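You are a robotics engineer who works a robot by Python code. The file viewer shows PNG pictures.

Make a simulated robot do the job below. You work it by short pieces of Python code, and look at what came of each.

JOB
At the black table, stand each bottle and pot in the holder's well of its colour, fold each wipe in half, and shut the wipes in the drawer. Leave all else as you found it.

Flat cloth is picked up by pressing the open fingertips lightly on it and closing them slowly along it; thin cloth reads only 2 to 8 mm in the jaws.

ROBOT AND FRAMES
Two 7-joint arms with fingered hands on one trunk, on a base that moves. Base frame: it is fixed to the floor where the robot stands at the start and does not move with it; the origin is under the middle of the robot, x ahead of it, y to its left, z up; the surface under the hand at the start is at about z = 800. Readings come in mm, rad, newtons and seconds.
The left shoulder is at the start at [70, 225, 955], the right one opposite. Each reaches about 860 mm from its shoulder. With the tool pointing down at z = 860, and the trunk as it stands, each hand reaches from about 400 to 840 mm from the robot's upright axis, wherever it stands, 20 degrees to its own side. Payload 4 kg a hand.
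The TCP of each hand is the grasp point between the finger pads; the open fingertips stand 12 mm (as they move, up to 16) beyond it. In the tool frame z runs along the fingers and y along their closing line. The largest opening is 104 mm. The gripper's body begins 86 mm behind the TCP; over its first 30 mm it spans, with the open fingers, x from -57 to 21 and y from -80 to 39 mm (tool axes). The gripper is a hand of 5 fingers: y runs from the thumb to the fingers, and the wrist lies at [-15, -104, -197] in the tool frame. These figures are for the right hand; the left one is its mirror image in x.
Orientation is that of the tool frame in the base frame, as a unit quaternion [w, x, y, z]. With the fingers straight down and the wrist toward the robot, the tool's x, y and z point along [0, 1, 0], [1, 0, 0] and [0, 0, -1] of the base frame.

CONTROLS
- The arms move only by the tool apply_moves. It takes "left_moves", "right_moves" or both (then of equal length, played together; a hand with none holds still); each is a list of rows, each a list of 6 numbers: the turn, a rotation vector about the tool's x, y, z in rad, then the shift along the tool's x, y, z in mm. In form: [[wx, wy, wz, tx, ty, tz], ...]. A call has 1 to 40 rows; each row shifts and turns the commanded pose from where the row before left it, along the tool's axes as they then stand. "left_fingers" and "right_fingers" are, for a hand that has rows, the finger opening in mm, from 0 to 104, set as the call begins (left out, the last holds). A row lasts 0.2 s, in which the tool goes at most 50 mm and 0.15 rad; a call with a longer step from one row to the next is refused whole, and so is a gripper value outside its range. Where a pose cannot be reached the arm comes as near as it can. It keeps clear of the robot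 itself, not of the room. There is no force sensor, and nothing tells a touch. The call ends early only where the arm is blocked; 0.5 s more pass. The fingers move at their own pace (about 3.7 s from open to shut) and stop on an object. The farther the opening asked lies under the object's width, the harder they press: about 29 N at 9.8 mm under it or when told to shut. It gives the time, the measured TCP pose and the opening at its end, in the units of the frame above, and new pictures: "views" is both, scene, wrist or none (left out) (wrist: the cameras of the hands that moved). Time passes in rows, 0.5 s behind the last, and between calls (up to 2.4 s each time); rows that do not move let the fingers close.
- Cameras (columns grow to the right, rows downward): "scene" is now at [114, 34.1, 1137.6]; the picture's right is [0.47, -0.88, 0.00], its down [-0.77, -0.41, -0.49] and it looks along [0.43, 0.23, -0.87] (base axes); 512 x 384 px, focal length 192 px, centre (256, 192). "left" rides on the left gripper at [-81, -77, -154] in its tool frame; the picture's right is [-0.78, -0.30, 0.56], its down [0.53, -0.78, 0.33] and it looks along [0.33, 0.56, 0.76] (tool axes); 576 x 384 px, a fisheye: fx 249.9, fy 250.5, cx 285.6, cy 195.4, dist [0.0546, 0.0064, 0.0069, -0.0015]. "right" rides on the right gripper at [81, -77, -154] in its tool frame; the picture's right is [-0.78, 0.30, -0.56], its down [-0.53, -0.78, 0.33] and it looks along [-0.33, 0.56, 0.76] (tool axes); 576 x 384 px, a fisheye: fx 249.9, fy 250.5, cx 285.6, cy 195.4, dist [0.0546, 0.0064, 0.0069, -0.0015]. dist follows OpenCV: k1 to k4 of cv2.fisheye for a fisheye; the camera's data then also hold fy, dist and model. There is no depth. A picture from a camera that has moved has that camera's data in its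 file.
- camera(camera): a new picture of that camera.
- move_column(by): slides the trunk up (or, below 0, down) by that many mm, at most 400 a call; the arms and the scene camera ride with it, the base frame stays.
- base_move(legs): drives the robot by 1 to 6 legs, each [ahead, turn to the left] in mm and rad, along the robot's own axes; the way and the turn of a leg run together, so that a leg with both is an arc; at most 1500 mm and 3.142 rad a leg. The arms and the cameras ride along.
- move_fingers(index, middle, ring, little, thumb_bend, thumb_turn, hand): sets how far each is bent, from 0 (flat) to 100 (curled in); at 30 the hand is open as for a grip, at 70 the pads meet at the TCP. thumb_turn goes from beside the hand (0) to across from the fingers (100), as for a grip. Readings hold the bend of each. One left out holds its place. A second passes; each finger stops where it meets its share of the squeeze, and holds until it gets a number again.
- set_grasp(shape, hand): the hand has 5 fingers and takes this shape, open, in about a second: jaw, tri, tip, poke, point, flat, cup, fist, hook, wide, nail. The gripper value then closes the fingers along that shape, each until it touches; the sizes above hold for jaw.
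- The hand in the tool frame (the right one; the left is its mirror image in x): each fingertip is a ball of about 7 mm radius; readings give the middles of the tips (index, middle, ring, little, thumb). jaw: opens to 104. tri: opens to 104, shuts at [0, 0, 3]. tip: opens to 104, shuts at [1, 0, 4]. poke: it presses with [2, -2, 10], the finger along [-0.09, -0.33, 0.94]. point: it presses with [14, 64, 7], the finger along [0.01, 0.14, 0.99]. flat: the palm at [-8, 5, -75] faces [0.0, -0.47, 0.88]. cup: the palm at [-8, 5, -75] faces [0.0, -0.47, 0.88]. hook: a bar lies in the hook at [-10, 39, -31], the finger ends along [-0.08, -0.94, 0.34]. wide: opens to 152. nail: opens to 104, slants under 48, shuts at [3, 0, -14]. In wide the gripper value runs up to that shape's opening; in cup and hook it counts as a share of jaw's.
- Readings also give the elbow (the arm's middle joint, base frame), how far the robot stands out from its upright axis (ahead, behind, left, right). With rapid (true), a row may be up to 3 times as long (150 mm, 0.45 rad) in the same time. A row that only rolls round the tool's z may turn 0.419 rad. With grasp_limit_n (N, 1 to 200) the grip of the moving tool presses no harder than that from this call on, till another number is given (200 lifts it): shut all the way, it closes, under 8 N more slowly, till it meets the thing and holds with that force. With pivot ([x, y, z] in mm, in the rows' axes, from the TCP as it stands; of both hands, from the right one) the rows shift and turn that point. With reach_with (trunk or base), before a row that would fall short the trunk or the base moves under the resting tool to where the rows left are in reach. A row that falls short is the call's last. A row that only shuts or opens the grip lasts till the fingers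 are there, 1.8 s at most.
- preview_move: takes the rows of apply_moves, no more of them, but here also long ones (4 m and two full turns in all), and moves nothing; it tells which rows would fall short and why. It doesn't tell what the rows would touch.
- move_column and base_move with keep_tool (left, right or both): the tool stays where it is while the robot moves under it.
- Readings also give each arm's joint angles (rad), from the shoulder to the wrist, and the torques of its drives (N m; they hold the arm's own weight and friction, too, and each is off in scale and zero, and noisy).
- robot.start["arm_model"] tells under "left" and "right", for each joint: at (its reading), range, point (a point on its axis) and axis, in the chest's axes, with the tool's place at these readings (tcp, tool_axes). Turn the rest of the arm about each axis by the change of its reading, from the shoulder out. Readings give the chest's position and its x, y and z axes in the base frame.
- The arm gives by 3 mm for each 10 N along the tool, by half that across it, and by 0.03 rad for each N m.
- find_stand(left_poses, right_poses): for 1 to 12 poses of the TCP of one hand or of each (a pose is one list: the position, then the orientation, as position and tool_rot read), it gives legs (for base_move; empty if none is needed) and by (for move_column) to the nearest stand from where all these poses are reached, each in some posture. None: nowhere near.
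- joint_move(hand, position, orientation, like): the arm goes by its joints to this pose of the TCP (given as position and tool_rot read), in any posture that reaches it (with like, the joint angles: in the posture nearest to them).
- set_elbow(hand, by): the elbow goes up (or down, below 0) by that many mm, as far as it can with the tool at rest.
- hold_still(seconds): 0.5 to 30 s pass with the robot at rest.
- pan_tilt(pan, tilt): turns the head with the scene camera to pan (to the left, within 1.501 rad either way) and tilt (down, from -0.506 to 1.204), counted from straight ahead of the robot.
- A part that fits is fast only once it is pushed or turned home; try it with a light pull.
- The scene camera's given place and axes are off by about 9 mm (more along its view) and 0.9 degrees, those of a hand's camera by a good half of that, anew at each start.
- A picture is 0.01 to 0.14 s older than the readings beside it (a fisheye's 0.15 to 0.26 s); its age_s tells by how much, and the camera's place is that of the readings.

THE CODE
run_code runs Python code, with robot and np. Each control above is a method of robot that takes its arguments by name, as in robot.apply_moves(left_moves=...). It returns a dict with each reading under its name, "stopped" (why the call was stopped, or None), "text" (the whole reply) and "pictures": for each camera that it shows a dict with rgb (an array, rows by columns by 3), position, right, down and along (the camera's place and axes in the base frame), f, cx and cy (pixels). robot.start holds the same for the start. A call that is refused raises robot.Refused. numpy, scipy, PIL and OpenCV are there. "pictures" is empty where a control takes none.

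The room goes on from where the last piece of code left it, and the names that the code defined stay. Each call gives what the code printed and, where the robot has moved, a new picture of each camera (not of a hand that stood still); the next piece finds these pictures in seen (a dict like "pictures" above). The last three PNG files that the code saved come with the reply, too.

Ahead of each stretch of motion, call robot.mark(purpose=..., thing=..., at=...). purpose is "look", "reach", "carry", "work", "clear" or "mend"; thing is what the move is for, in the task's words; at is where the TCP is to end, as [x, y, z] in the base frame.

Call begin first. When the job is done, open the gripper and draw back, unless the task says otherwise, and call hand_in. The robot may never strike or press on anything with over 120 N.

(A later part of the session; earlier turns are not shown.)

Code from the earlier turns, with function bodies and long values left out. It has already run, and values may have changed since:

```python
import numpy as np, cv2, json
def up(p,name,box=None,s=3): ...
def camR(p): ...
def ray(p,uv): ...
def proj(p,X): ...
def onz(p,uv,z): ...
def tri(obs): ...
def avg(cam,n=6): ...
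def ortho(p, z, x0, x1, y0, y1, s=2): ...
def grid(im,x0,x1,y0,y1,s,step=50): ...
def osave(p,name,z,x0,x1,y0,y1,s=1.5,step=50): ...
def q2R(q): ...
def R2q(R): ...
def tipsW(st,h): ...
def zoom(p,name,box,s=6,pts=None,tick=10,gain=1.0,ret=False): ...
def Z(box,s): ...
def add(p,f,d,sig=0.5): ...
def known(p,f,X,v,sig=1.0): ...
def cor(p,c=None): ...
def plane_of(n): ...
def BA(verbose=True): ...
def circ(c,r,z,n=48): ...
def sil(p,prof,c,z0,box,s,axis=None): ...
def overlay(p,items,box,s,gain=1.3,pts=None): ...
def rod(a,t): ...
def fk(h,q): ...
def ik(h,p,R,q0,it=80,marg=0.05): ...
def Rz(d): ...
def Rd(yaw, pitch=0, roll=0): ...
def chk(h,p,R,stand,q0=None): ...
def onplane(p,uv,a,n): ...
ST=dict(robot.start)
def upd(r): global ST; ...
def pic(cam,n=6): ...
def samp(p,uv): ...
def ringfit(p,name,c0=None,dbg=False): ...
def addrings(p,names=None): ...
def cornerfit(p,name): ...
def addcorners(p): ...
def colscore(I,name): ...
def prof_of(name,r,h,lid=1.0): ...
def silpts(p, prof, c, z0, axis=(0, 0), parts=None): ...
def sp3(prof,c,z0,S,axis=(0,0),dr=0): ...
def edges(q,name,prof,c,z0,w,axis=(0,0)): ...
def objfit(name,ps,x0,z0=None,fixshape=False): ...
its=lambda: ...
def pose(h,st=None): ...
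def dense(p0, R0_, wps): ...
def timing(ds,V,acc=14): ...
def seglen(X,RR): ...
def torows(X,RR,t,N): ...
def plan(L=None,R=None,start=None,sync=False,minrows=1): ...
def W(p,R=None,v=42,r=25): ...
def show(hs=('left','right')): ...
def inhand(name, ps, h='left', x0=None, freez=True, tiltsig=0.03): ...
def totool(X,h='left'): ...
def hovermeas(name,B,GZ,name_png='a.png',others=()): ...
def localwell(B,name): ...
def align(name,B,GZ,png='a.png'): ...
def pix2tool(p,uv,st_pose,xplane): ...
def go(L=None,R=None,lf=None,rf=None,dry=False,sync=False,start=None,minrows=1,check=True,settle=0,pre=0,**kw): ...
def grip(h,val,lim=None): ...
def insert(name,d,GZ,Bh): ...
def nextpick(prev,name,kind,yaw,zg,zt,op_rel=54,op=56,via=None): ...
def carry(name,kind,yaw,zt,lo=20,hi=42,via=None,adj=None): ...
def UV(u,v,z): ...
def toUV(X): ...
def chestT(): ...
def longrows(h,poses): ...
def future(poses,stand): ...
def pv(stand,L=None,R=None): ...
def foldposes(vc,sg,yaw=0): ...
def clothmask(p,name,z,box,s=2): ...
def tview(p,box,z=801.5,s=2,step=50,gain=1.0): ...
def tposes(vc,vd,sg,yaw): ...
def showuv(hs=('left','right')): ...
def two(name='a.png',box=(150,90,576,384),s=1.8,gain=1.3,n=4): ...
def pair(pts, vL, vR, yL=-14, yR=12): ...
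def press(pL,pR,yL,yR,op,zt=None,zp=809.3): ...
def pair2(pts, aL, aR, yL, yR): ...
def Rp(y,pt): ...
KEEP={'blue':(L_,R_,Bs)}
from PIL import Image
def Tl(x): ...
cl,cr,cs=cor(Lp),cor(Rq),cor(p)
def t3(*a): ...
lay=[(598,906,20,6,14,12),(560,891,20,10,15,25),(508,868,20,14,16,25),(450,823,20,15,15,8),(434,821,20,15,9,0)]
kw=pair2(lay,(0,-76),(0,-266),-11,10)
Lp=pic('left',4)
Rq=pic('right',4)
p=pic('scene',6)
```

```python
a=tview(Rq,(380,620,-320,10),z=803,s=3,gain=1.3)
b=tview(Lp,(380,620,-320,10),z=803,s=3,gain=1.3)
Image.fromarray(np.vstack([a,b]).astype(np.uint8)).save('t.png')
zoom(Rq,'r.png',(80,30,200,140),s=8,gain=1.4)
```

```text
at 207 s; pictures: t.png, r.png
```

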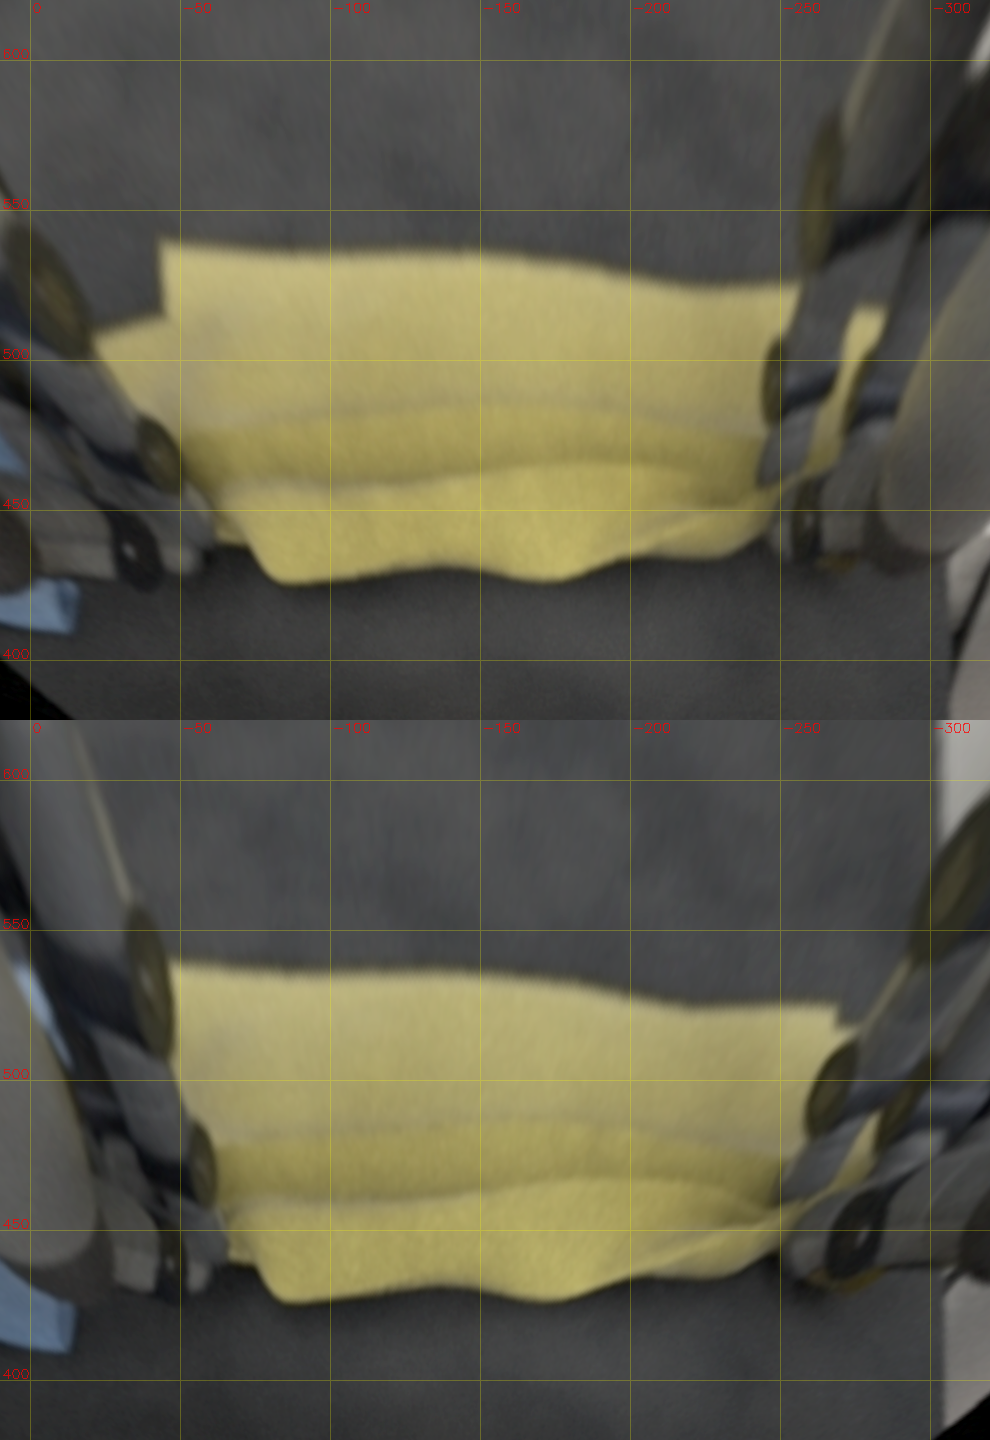

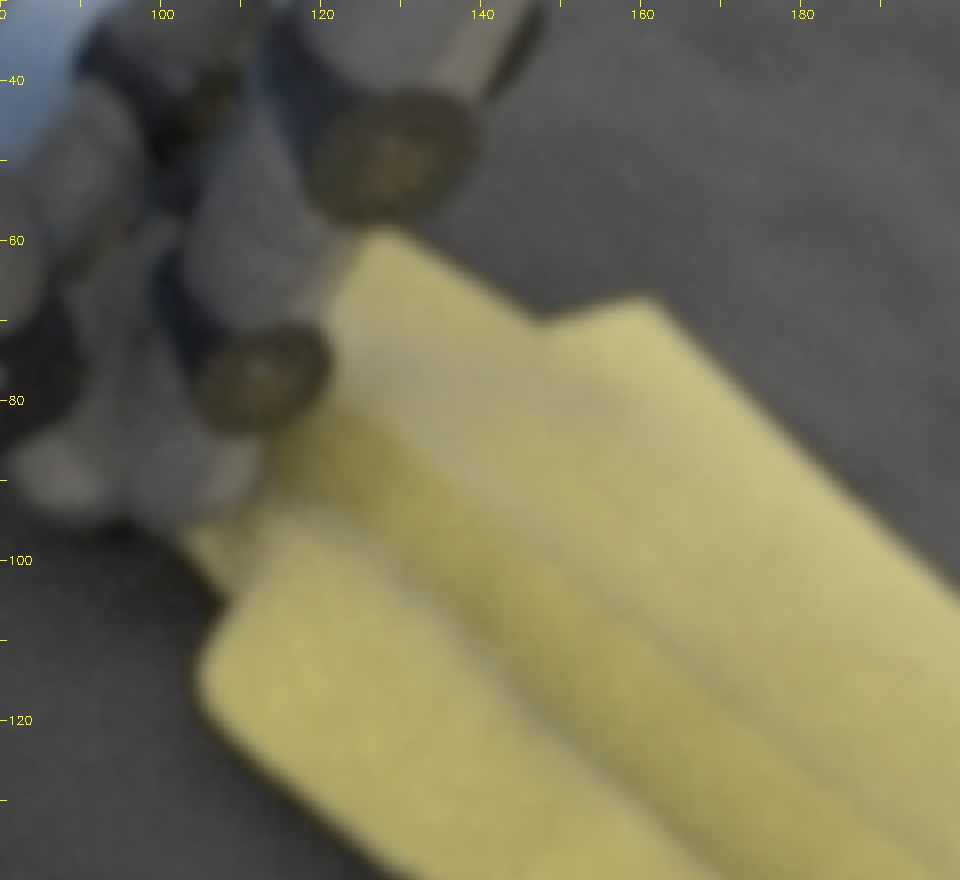

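```python
robot.mark(purpose='clear',thing='yellow wipe',at=[float(x) for x in UV(440,-55,900)])
rel=[(434,830,20,15,4,0),(436,850,20,15,10,10),(440,900,20,15,25,0)]
kw=pair2(rel,(0,-76),(0,-266),-11,10)
go(**kw,sync=True,pre=2,lf=55,rf=55,settle=2)
showuv(['left','right'])
Lp=pic('left',4); Rq=pic('right',4)
a=tview(Rq,(380,620,-320,10),z=803,s=3,gain=1.3)
b=tview(Lp,(380,620,-320,10),z=803,s=3,gain=1.3)
Image.fromarray(np.vstack([a,b]).astype(np.uint8)).save('t.png')
zoom(Lp,'l.png',(200,40,520,384),s=3,gain=1.3)
zoom(Rq,'r.png',(40,60,360,384),s=3,gain=1.3)
```

```text
left [444.6  -2.9 900.1] yaw/pitch/roll [-4.  19.8  4. ] open 54.9 elbow [289.0, 320.0, 1041.0] q [1.53, -0.07, -1.54, 1.73, 0.54, -1.67, 1.51]
right [ 469.1 -191.1  900.3] yaw/pitch/roll [18.  19.9 -3.7] open 55.3 elbow [81.0, -452.0, 1054.0] q [1.32, 1.57, -1.33, 2.23, -2.26, 0.76, -2.37]
t 210.5 base [-84.1, 86.6, 0.13] chest z 1054.2
left uv [440.4 -60.9 900.1] ypr [-11.5  19.8   4. ] open 54.9 tips z [907.1 908.8 914.  924.3 885.3] tq [15.41, -0.37, 7.23, -0.01, -1.21, 0.08, 0.06]
right uv [ 440.1 -250.7  900.3] ypr [10.5 19.9 -3.7] open 55.3 tips z [908.4 908.8 914.2 926.5 885. ] tq [6.81, 2.34, 5.74, 0.34, -0.56, -0.78, 0.19]
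at 211 s; pictures: scene, right, left, t.png, l.png, r.png
```

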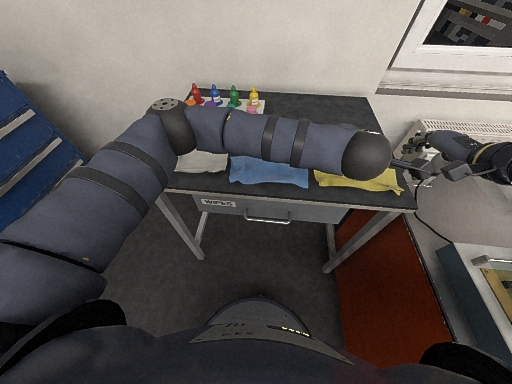

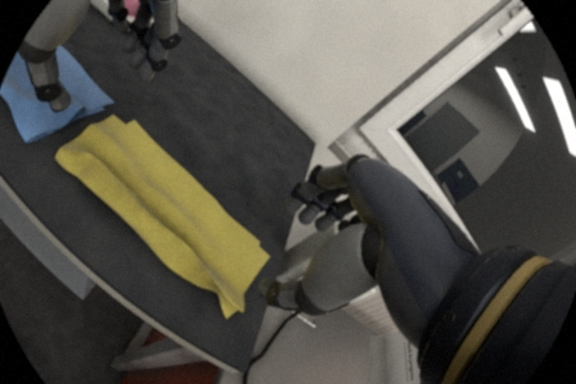

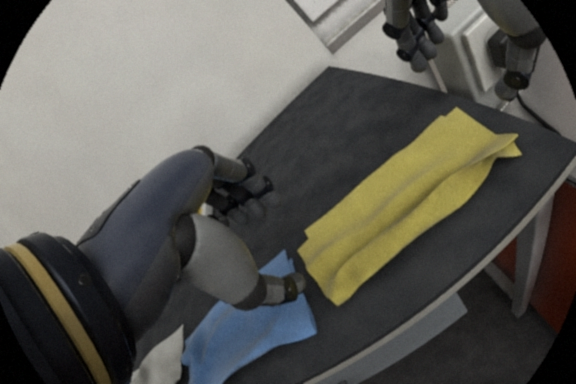

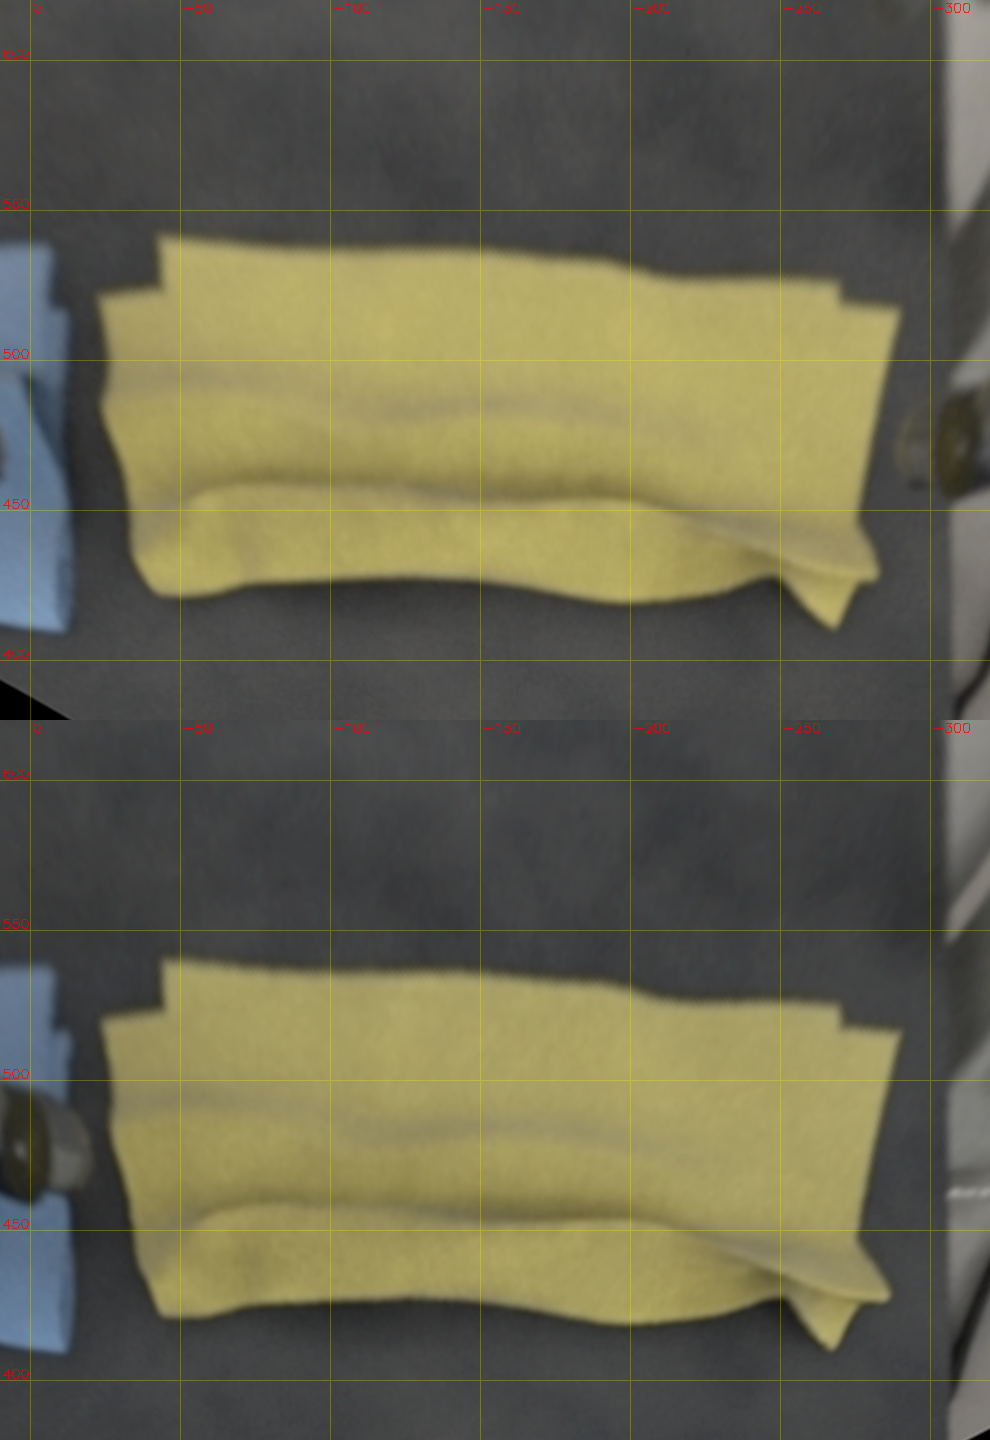

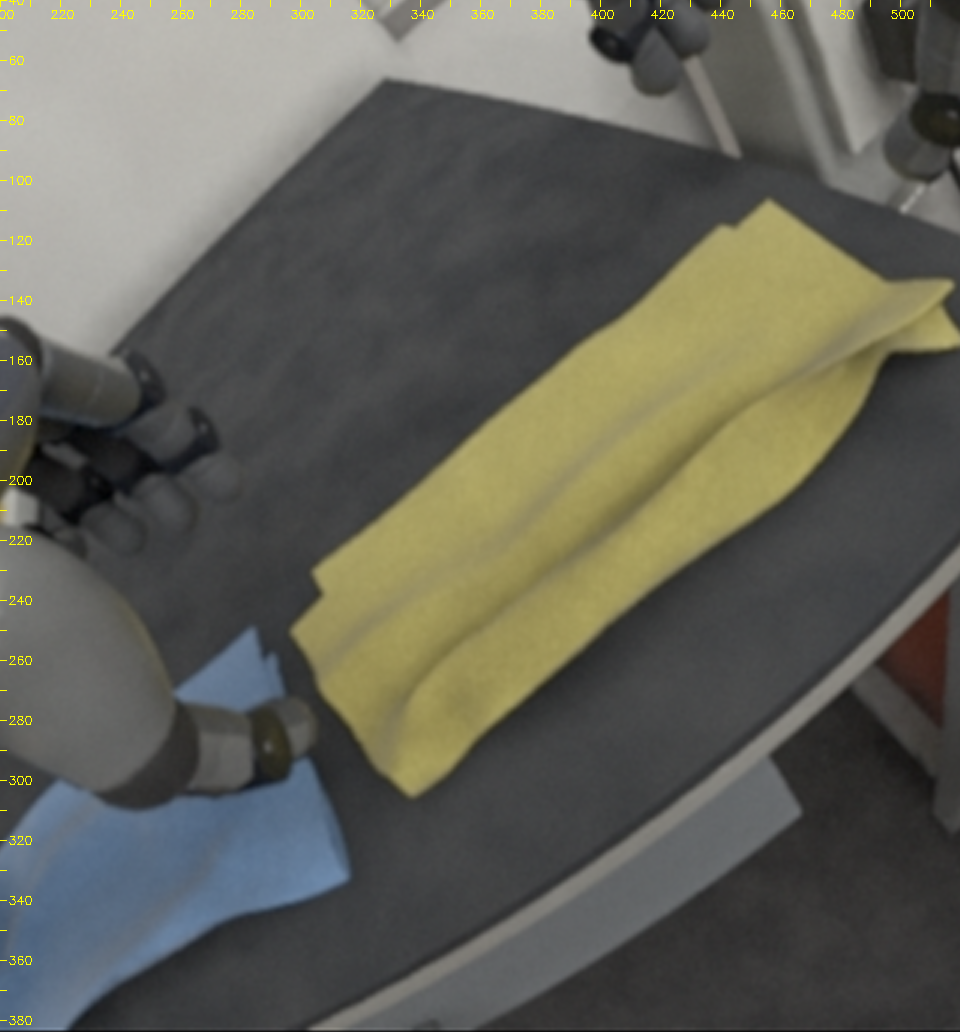

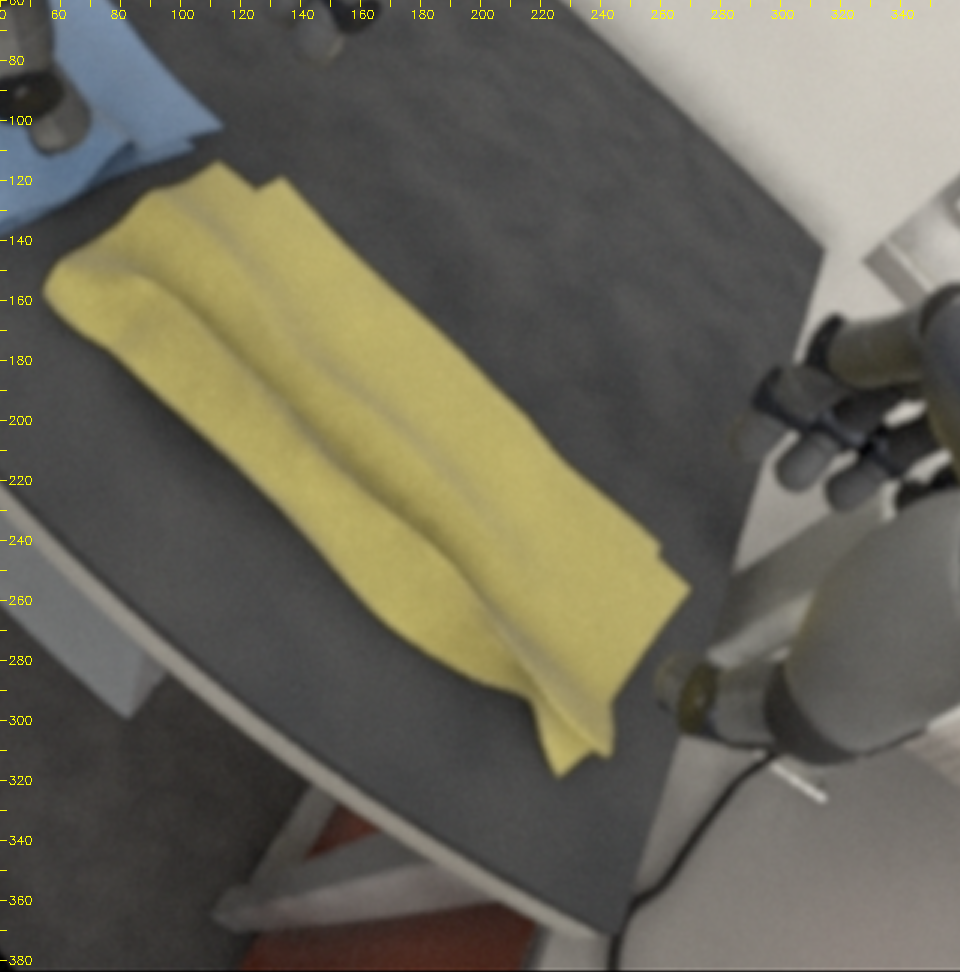

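```python
KEEP['yellow']=(Lp,Rq)
pS1=pic('scene',8)
zoom(pS1,'s.png',(180,170,370,250),s=6,gain=1.2)
print(ST.keys())
for k in ST:
    if 'stand' in k or 'out' in k or 'extent' in k: print(k,ST[k])
print(ST['text'] if 'text' in ST else '')
```

```text
dict_keys(['stopped', 'text', 'time_s', 'left_position', 'left_tool_rot', 'left_opening', 'left_shape', 'left_bend', 'left_fingertips', 'left_joint angles', 'left_joint torques', 'left_elbow', 'right_position', 'right_tool_rot', 'right_opening', 'right_shape', 'right_bend', 'right_fingertips', 'right_joint angles', 'right_joint torques', 'right_elbow', "left joints allow a turn about the tool's z of", "right joints allow a turn about the tool's z of", 'trunk travel left (down, up)', 'robot x, y, heading', 'stands out', 'chest position', 'chest axes', 'head pan, tilt', 'pictures'])
left joints allow a turn about the tool's z of [2.793, -0.873]
right joints allow a turn about the tool's z of [5.76, -0.175]
stands out [560.0, 270.0, 310.0, 620.0]
time_s: 210.5
left_position: [444.6, -2.9, 900.1]
left_tool_rot: [0.102, 0.716, 0.676, 0.142]
left_opening: 54.9
left_shape: jaw
left_bend: [49.0, 49.0, 49.0, 49.0, 49.0, 100.0]
left_fingertips: [[-5.5, 33.5, 4.2], [10.5, 35.8, 4.4], [27.4, 34.9, -0.3], [42.3, 35.3, -10.1], [0.1, -35.8, 2.9]]
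left_joint angles: [1.529, -0.066, -1.543, 1.73, 0.541, -1.667, 1.511]
left_joint torques: [15.41, -0.37, 7.23, -0.01, -1.21, 0.08, 0.06]
left_elbow: [289.0, 320.0, 1041.0]
right_position: [469.1, -191.1, 900.3]
right_tool_rot: [0.127, 0.583, 0.793, 0.121]
right_opening: 55.3
right_shape: jaw
right_bend: [49.0, 49.0, 49.0, 49.0, 49.0, 100.0]
right_fingertips: [[5.8, 35.0, 3.7], [-11.1, 34.3, 4.1], [-26.8, 35.5, -0.2], [-42.7, 37.2, -11.7], [0.1, -35.4, 3.5]]
right_joint angles: [1.319, 1.567, -1.332, 2.232, -2.255, 0.763, -2.37]
right_joint torques: [6.81, 2.34, 5.74, 0.34, -0.56, -0.78, 0.19]
right_elbow: [81.0, -452.0, 1054.0]
left joints allow a turn about the tool's z of: [2.793, -0.873]
right joints allow a turn about the tool's z of: [5.76, -0.175]
trunk travel left (down, up): [-550.0, 390.0]
robot x, y, heading: [-84.1, 86.6, 0.13]
stands out: [560.0, 270.0, 310.0, 620.0]
chest position: [-81.5, 86.3, 1054.2]
chest axes: [[0.9915, 0.1303, -0.0001], [-0.1303, 0.9915, 0.0001], [0.0001, -0.0001, 1.0]]
head pan, tilt: [0.099, 0.948]
at 211 s; pictures: s.png
```

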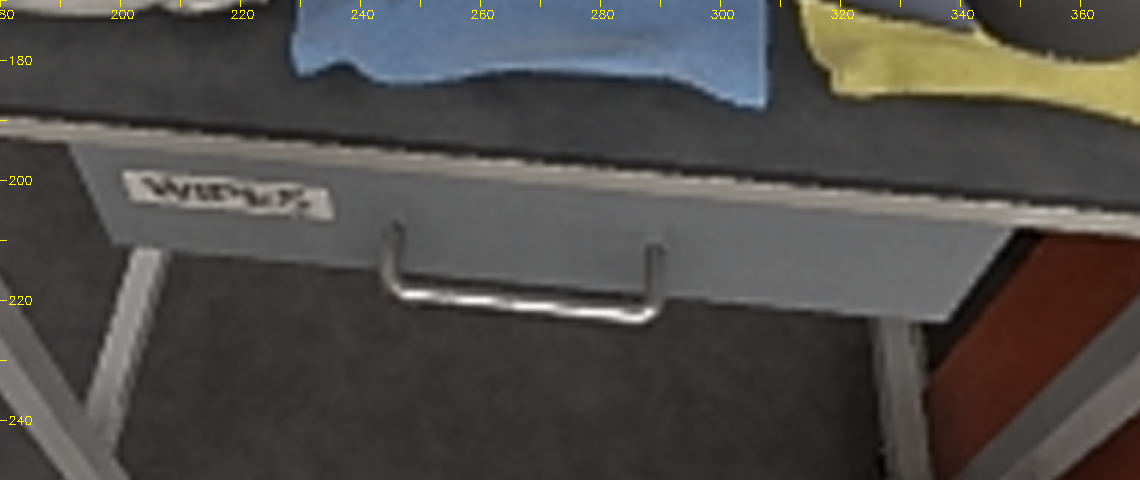

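```python
import inspect
for su in (-215,-260):
  for pt in (45,60):
    for yw in (-20,-40):
        L=[(UV(300,120,860),Rp(yw,30)),(UV(280,130,740),Rp(yw,pt)),(UV(350,120,703),Rp(yw,pt)),(UV(200,120,703),Rp(yw,pt)),(UV(130,120,703),Rp(yw,pt)),(UV(60,120,703),Rp(yw,pt))]
        print(su,pt,yw,pv((su,100,0,1055),L=L)[:330])
```

```text
-215 45 -20 every row is in reach
-215 45 -40 every row is in reach
-215 60 -20 every row is in reach
-215 60 -40 every row is in reach
-260 45 -20 every row is in reach
-260 45 -40 every row is in reach
-260 60 -20 every row is in reach
-260 60 -40 every row is in reach
at 211 s; pictures: scene
```

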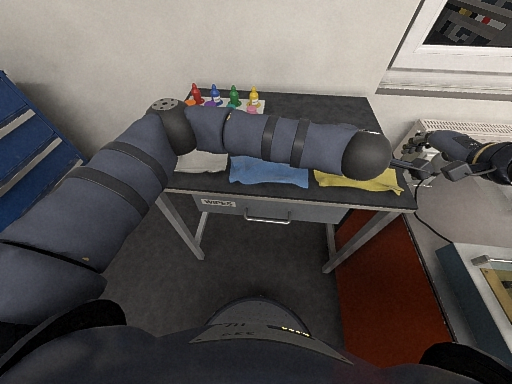

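```python
for su in (-215,-260):
  for pt in (35,45,60,75):
        yw=0
        L=[(UV(300,120,860),Rp(yw,30)),(UV(280,110,740),Rp(yw,pt)),(UV(350,100,703),Rp(yw,pt))]+[(UV(u_,100,703),Rp(yw,pt)) for u_ in (250,200,150,100,50,0)]
        print(su,pt,yw,pv((su,100,0,1055),L=L)[:420])
```

```text
-215 35 0 every row is in reach
-215 45 0 every row is in reach
-215 60 0 every row is in reach
-215 75 0 every row is in reach
-260 35 0 every row is in reach
-260 45 0 every row is in reach
-260 60 0 every row is in reach
-260 75 0 every row is in reach
at 211 s; pictures: scene
```

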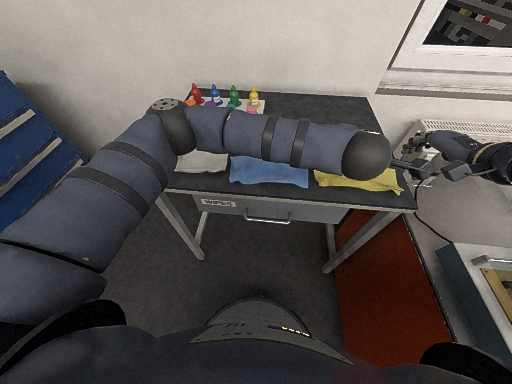

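```python
robot.mark(purpose='reach',thing='drawer',at=[float(x) for x in UV(345,100,705)])
r=upd(robot.base_move(legs=[[-150,0.0]])); print(r['stopped'])
print(ST['robot x, y, heading'],toUV(np.array(ST['chest position'])))
showuv()
pS2=pic('scene',8)
zoom(pS2,'s.png',(180,130,370,220),s=6,gain=1.2)
```

```text
None
[-229.6, 71.3, 0.132] [-218.    96.4 1054.2]
left uv [290.9 -61.9 899.5] ypr [-11.6  19.6   4. ] open 54.9 tips z [906.4 908.1 913.3 923.6 884.8] tq [15.68, -0.22, 7.52, -0.01, -1.1, 0.07, 0.05]
right uv [ 290.3 -251.7  899.3] ypr [10.3 19.8 -3.6] open 55.3 tips z [907.4 907.7 913.1 925.4 884. ] tq [7.03, 2.19, 6.18, 0.42, -0.38, -0.66, 0.14]
at 212 s; pictures: scene, right, left, s.png
```

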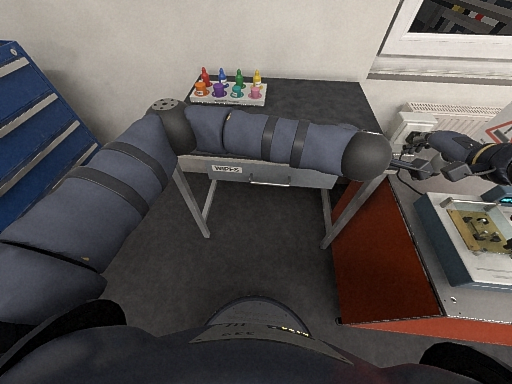

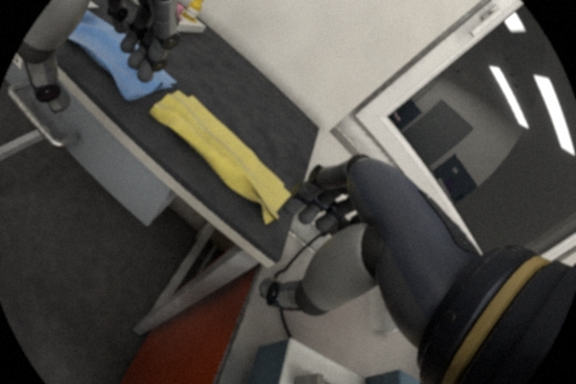

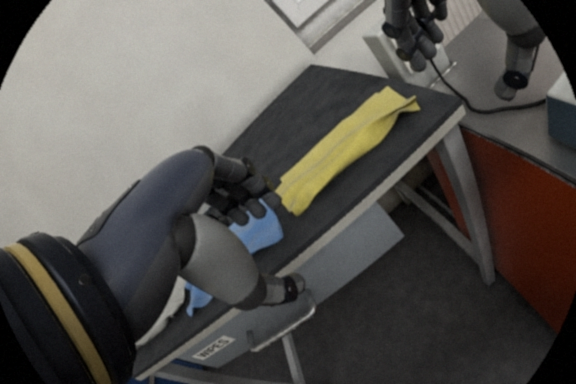

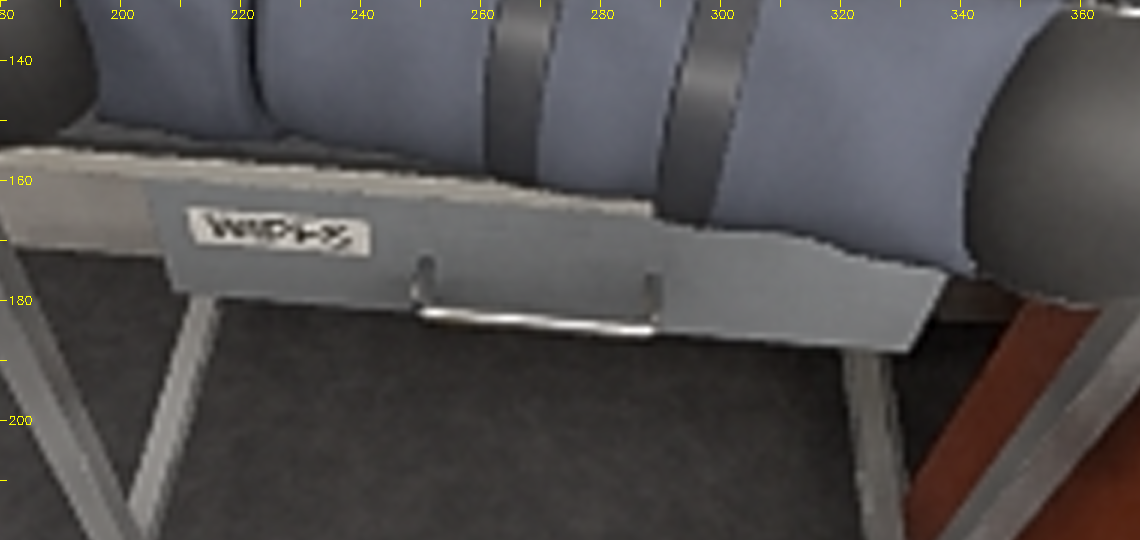

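```python
Lp=pic('left',6); Rq=pic('right',6)
zoom(Lp,'l.png',(180,270,340,384),s=6,gain=1.3)
zoom(Rq,'r.png',(0,60,130,190),s=7,gain=1.3)
a=tview(Rq,(340,620,-330,200),z=801,s=2,gain=1.3)
b=tview(Lp,(340,620,-330,200),z=801,s=2,gain=1.3)
Image.fromarray(np.vstack([a,b]).astype(np.uint8)).save('t.png')
```

```text
at 212 s; pictures: l.png, r.png, t.png
```

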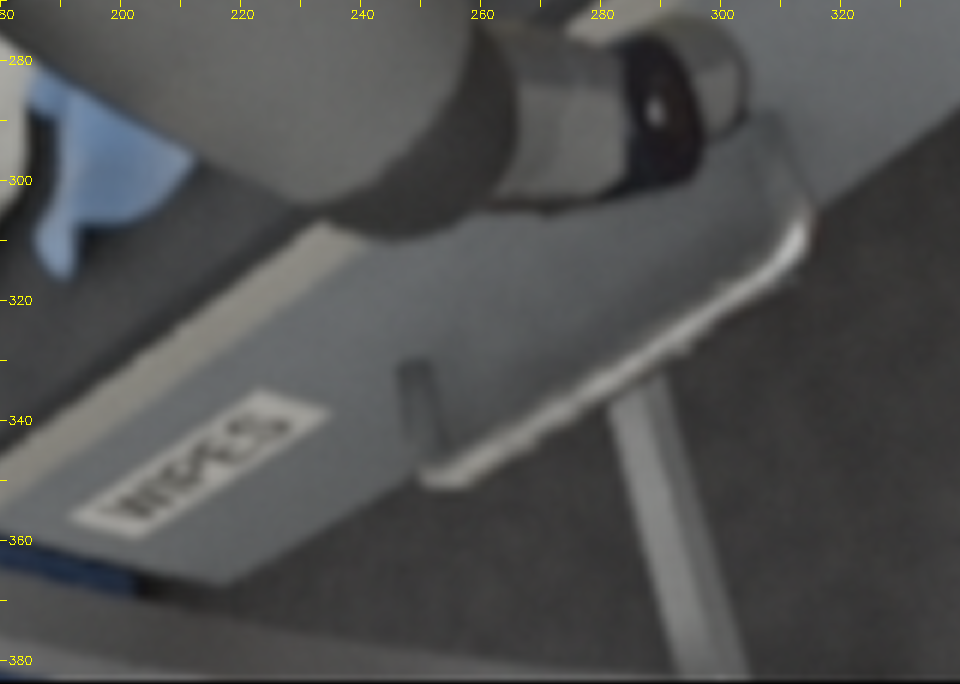

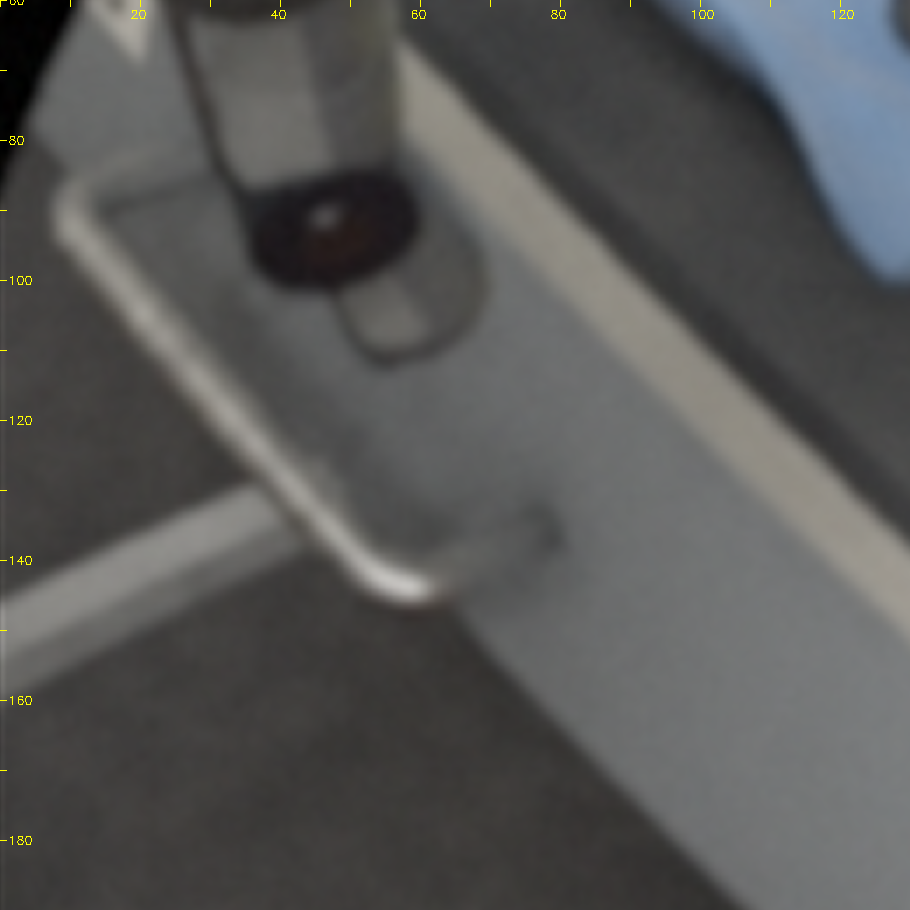

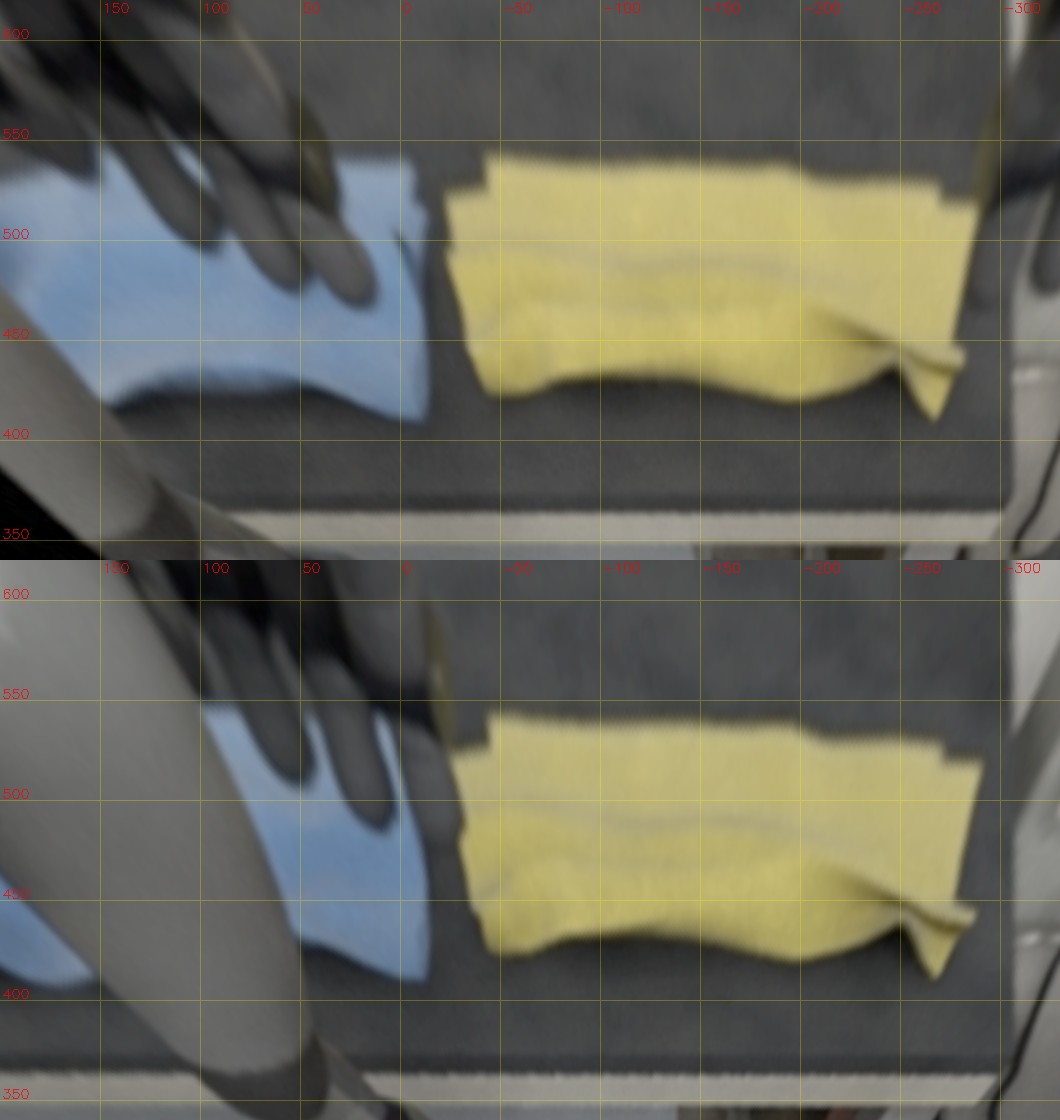

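```python
cl,cr,c1,c2=cor(Lp),cor(Rq),cor(pS1),cor(pS2)
def T3(name,a):
    X,e=tri(a); print(name,toUV(X).round(1),[np.round(x,1).tolist() for x in e]); return toUV(X)
T3('hL',[(cl,(252,349.5)),(cr,(9,89)),(c1,(245,218.5)),(c2,(249.5,182))])
T3('hR',[(cl,(314.5,311)),(cr,(55,145)),(c1,(289,223)),(c2,(289,185))])
T3('postL',[(cl,(249,332)),(c1,(246,207.5)),(c2,(251,173.5))])
T3('postR',[(cl,(307,291)),(cr,(79,135)),(c1,(289.5,211)),(c2,(288.5,176))])
T3('faceBL',[(cl,(217,367)),(c1,(198.5,210.5)),(c2,(209,178.5))])
T3('faceBR',[(cl,(404,236)),(cr,(147,225)),(c1,(337.5,223.5)),(c2,(331,188.5))])
T3('labelTR',[(cl,(224,334.5)),(c1,(234.5,201)),(c2,(241,167))])
```

```text
hL [340.9 169.7 710.8] [[0.2, 1.2], [0.2, 0.5], [-0.4, -0.4], [0.4, -0.3]]
hR [337.2  30.  713.9] [[-0.9, 1.1], [1.0, 0.5], [0.3, -0.1], [-0.1, 0.1]]
postL [379.5 170.3 711.2] [[-0.4, -0.5], [0.0, 0.1], [-0.1, 0.2]]
postR [380.3  30.  711.8] [[-0.8, -0.9], [0.1, 0.0], [-0.3, 0.2], [0.3, 0.4]]
faceBL [381.9 341.1 659.8] [[-0.0, 0.1], [0.3, -0.1], [-0.2, 0.0]]
faceBR [ 378.2 -138.7  663.8] [[-0.7, -0.2], [-0.2, 0.7], [-0.2, 0.0], [0.2, -0.1]]
labelTR [383.3 206.7 739. ] [[0.0, 0.0], [0.0, -0.0], [-0.0, -0.0]]
at 212 s; pictures: none, as the robot has not moved
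```

```python
HB=np.array([339.,712.])
zt=np.array([np.sin(np.radians(65)),-np.cos(np.radians(65))])
G=HB+7*zt; Pp=G-45*zt
print(G,Pp)
L=[W(UV(280,40,815),Rp(-5,42),v=42,r=60),W(UV(Pp[0]-8,98,Pp[1]+6),Rp(0,65),v=35,r=12),W(UV(G[0]-16*zt[0],100,G[1]-16*zt[1]),Rp(0,65),v=14,r=0)]
robot.mark(purpose='reach',thing='drawer handle',at=[float(x) for x in UV(G[0],100,G[1])])
go(L=L,settle=2)
showuv(['left'])
Lp=pic('left',4); Rq=pic('right',4)
zoom(Lp,'l.png',(180,120,400,340),s=4.5,gain=1.3)
zoom(Rq,'r.png',(0,40,160,200),s=6,gain=1.3)
```

```text
[345.3 709. ] [304.6 728.1]
left [314.7 142.3 716.2] yaw/pitch/roll [ 7.3 65.1  0.1] open 54.9 elbow [51.0, 401.0, 850.0] q [0.91, 0.27, -1.94, 1.58, -0.9, -1.69, 2.0]
t 215.3 base [-229.5, 71.3, 0.132] chest z 1054.2
left uv [330.6 100.  716.2] ypr [-0.2 65.1  0.1] open 54.9 tips z [744.8 746.8 748.  752.5 682.5] tq [13.55, -1.19, 5.53, 3.22, -1.09, -0.6, -0.02]
at 215 s; pictures: scene, left, l.png, r.png
```

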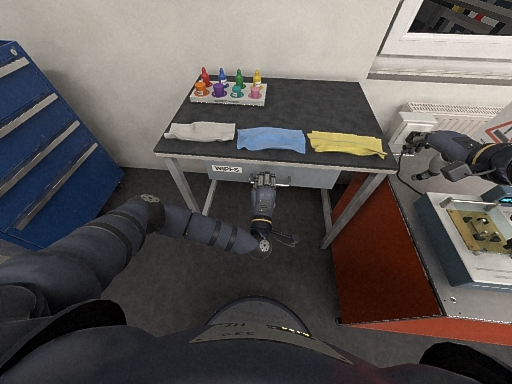

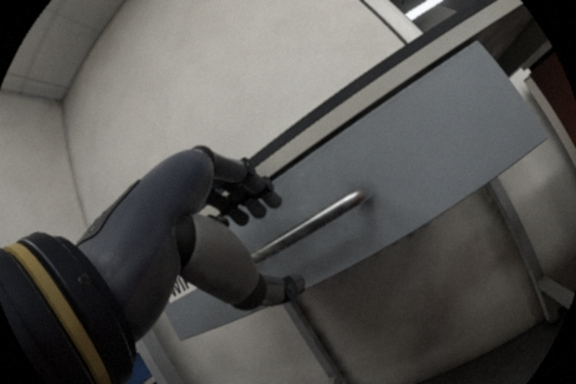

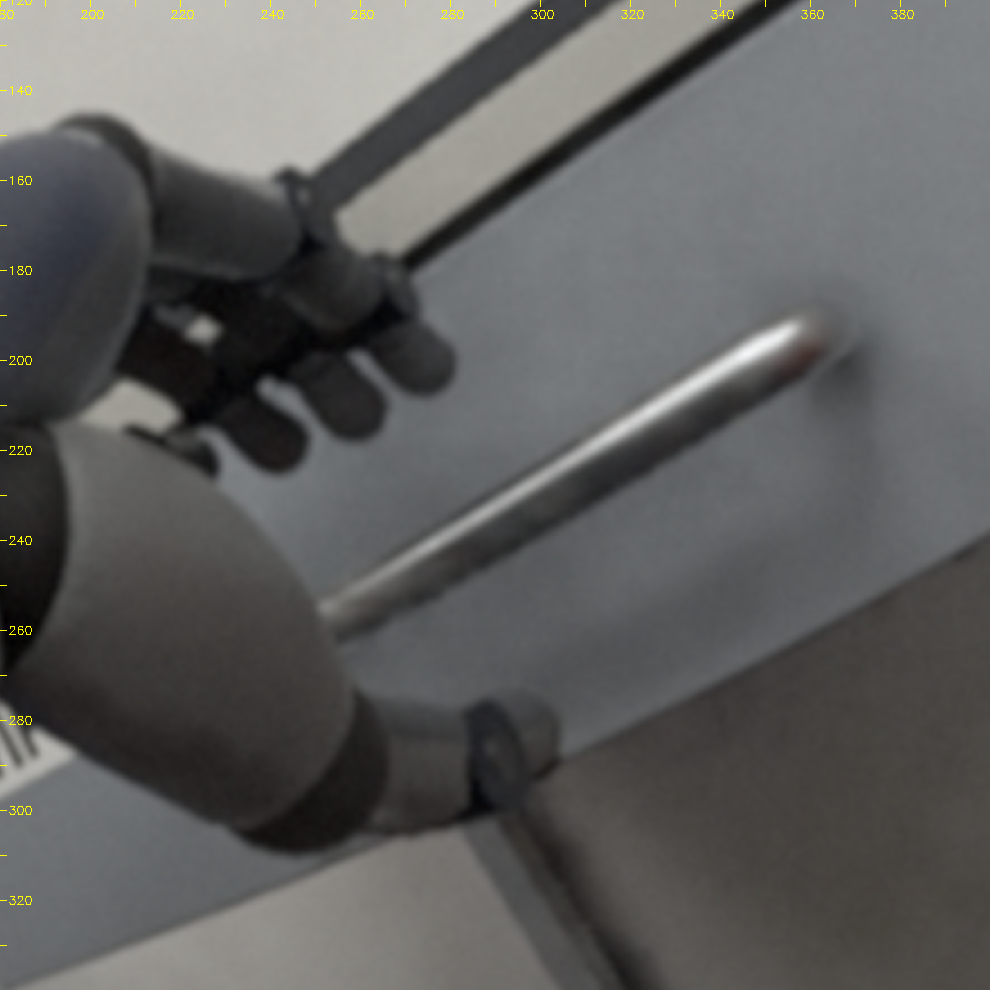

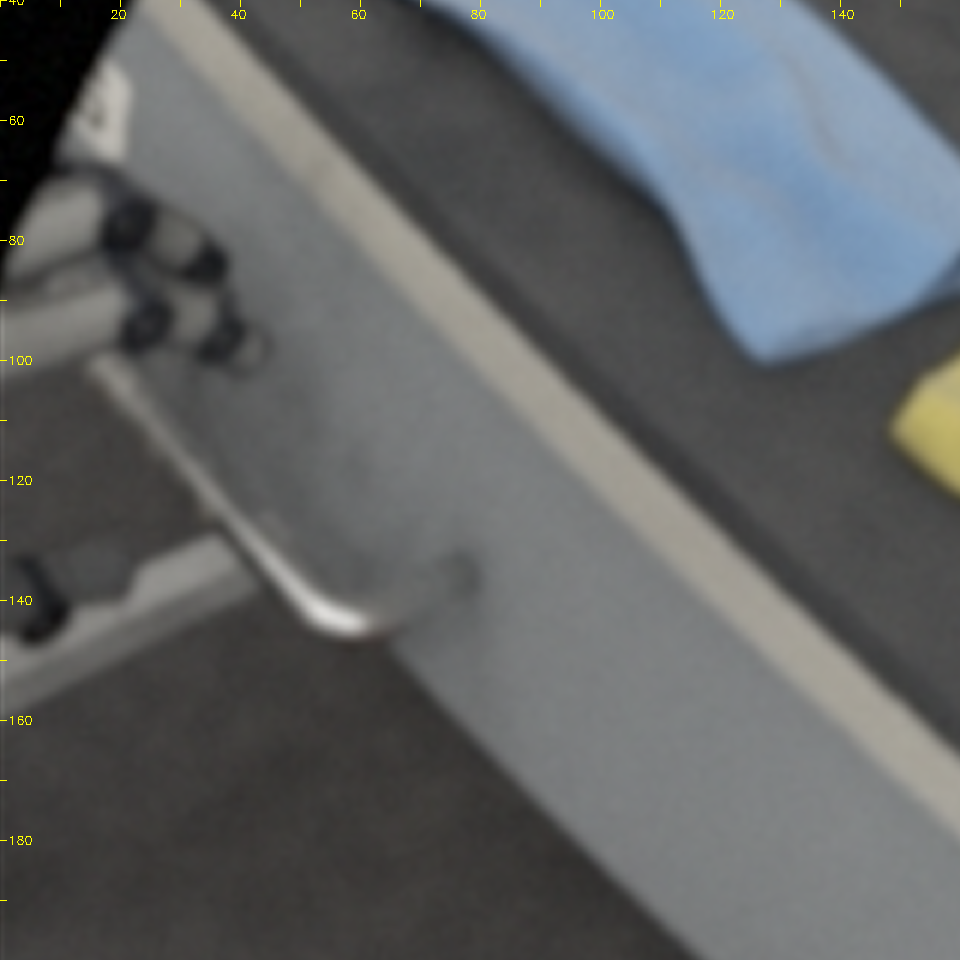

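```python
cl=cor(Lp)
for v_ in (40,60,80,100,110): print(v_,np.round(proj(cl,UV(339,v_,712)),1))
pS3=pic('scene',10)
KEEP['sceneW']=pS3
zoom(pS3,'s.png',(150,110,400,175),s=5,gain=1.1)
a=tview(pS3,(360,600,-330,530),z=803,s=1.5,gain=1.1)
Image.fromarray(a.astype(np.uint8)).save('t.png')
```

```text
40 [348.7 201.3]
60 [325.7 215.7]
80 [303.8 229.1]
100 [283.2 241.4]
110 [273.5 247.1]
at 215 s; pictures: s.png, t.png
```

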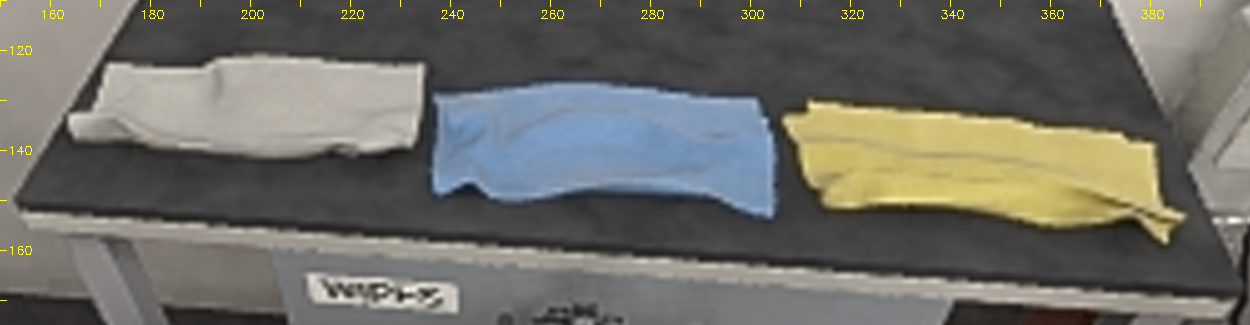

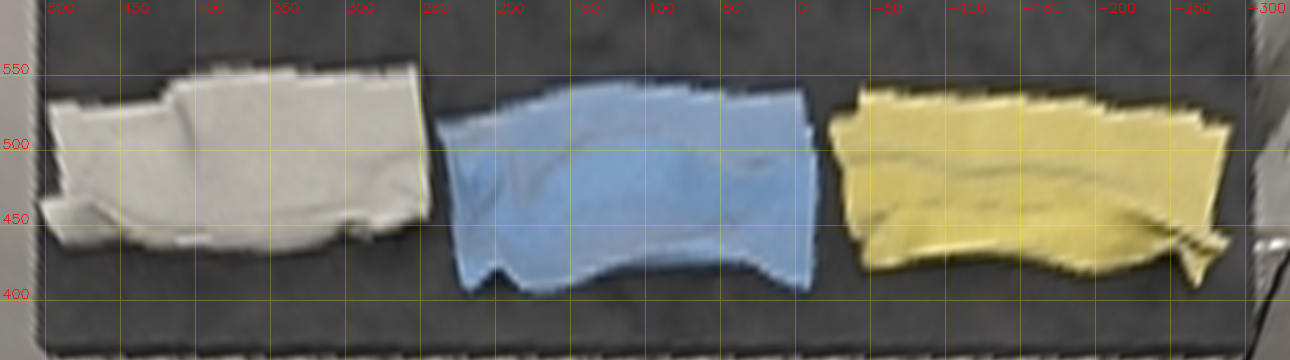

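```python
robot.mark(purpose='reach',thing='drawer handle',at=[float(x) for x in UV(G[0],100,G[1])])
go(L=[W(UV(G[0],100,G[1]),Rp(0,65),v=8,r=0)],lf=0,settle=9,grasp_limit_n=30)
showuv(['left'])
op=ST['left_opening']
if 4<op<30:
    robot.mark(purpose='work',thing='drawer',at=[float(x) for x in UV(G[0]-240,100,G[1])])
    go(L=[W(UV(G[0]-25,100,G[1]),Rp(0,65),v=7,r=0)],settle=1)
    showuv(['left'])
Lp=pic('left',4); Rq=pic('right',4)
zoom(Lp,'l.png',(180,120,400,340),s=4.5,gain=1.3)
zoom(Rq,'r.png',(0,40,260,260),s=4,gain=1.3)
```

```text
left [331.5 145.2 706.4] yaw/pitch/roll [ 7.3 64.8  0.5] open 0.0 elbow [52.0, 395.0, 849.0] q [0.91, 0.25, -1.92, 1.51, -0.89, -1.65, 2.03]
t 218.2 base [-229.5, 71.3, 0.132] chest z 1054.1
left uv [347.6 100.7 706.4] ypr [-0.2 64.8  0.5] open 0.0 tips z [709.9 705.5 712.3 749.5 701.9] tq [14.06, -3.29, 5.65, 4.31, -2.09, -1.0, 0.12]
at 218 s; pictures: scene, left, l.png, r.png
```

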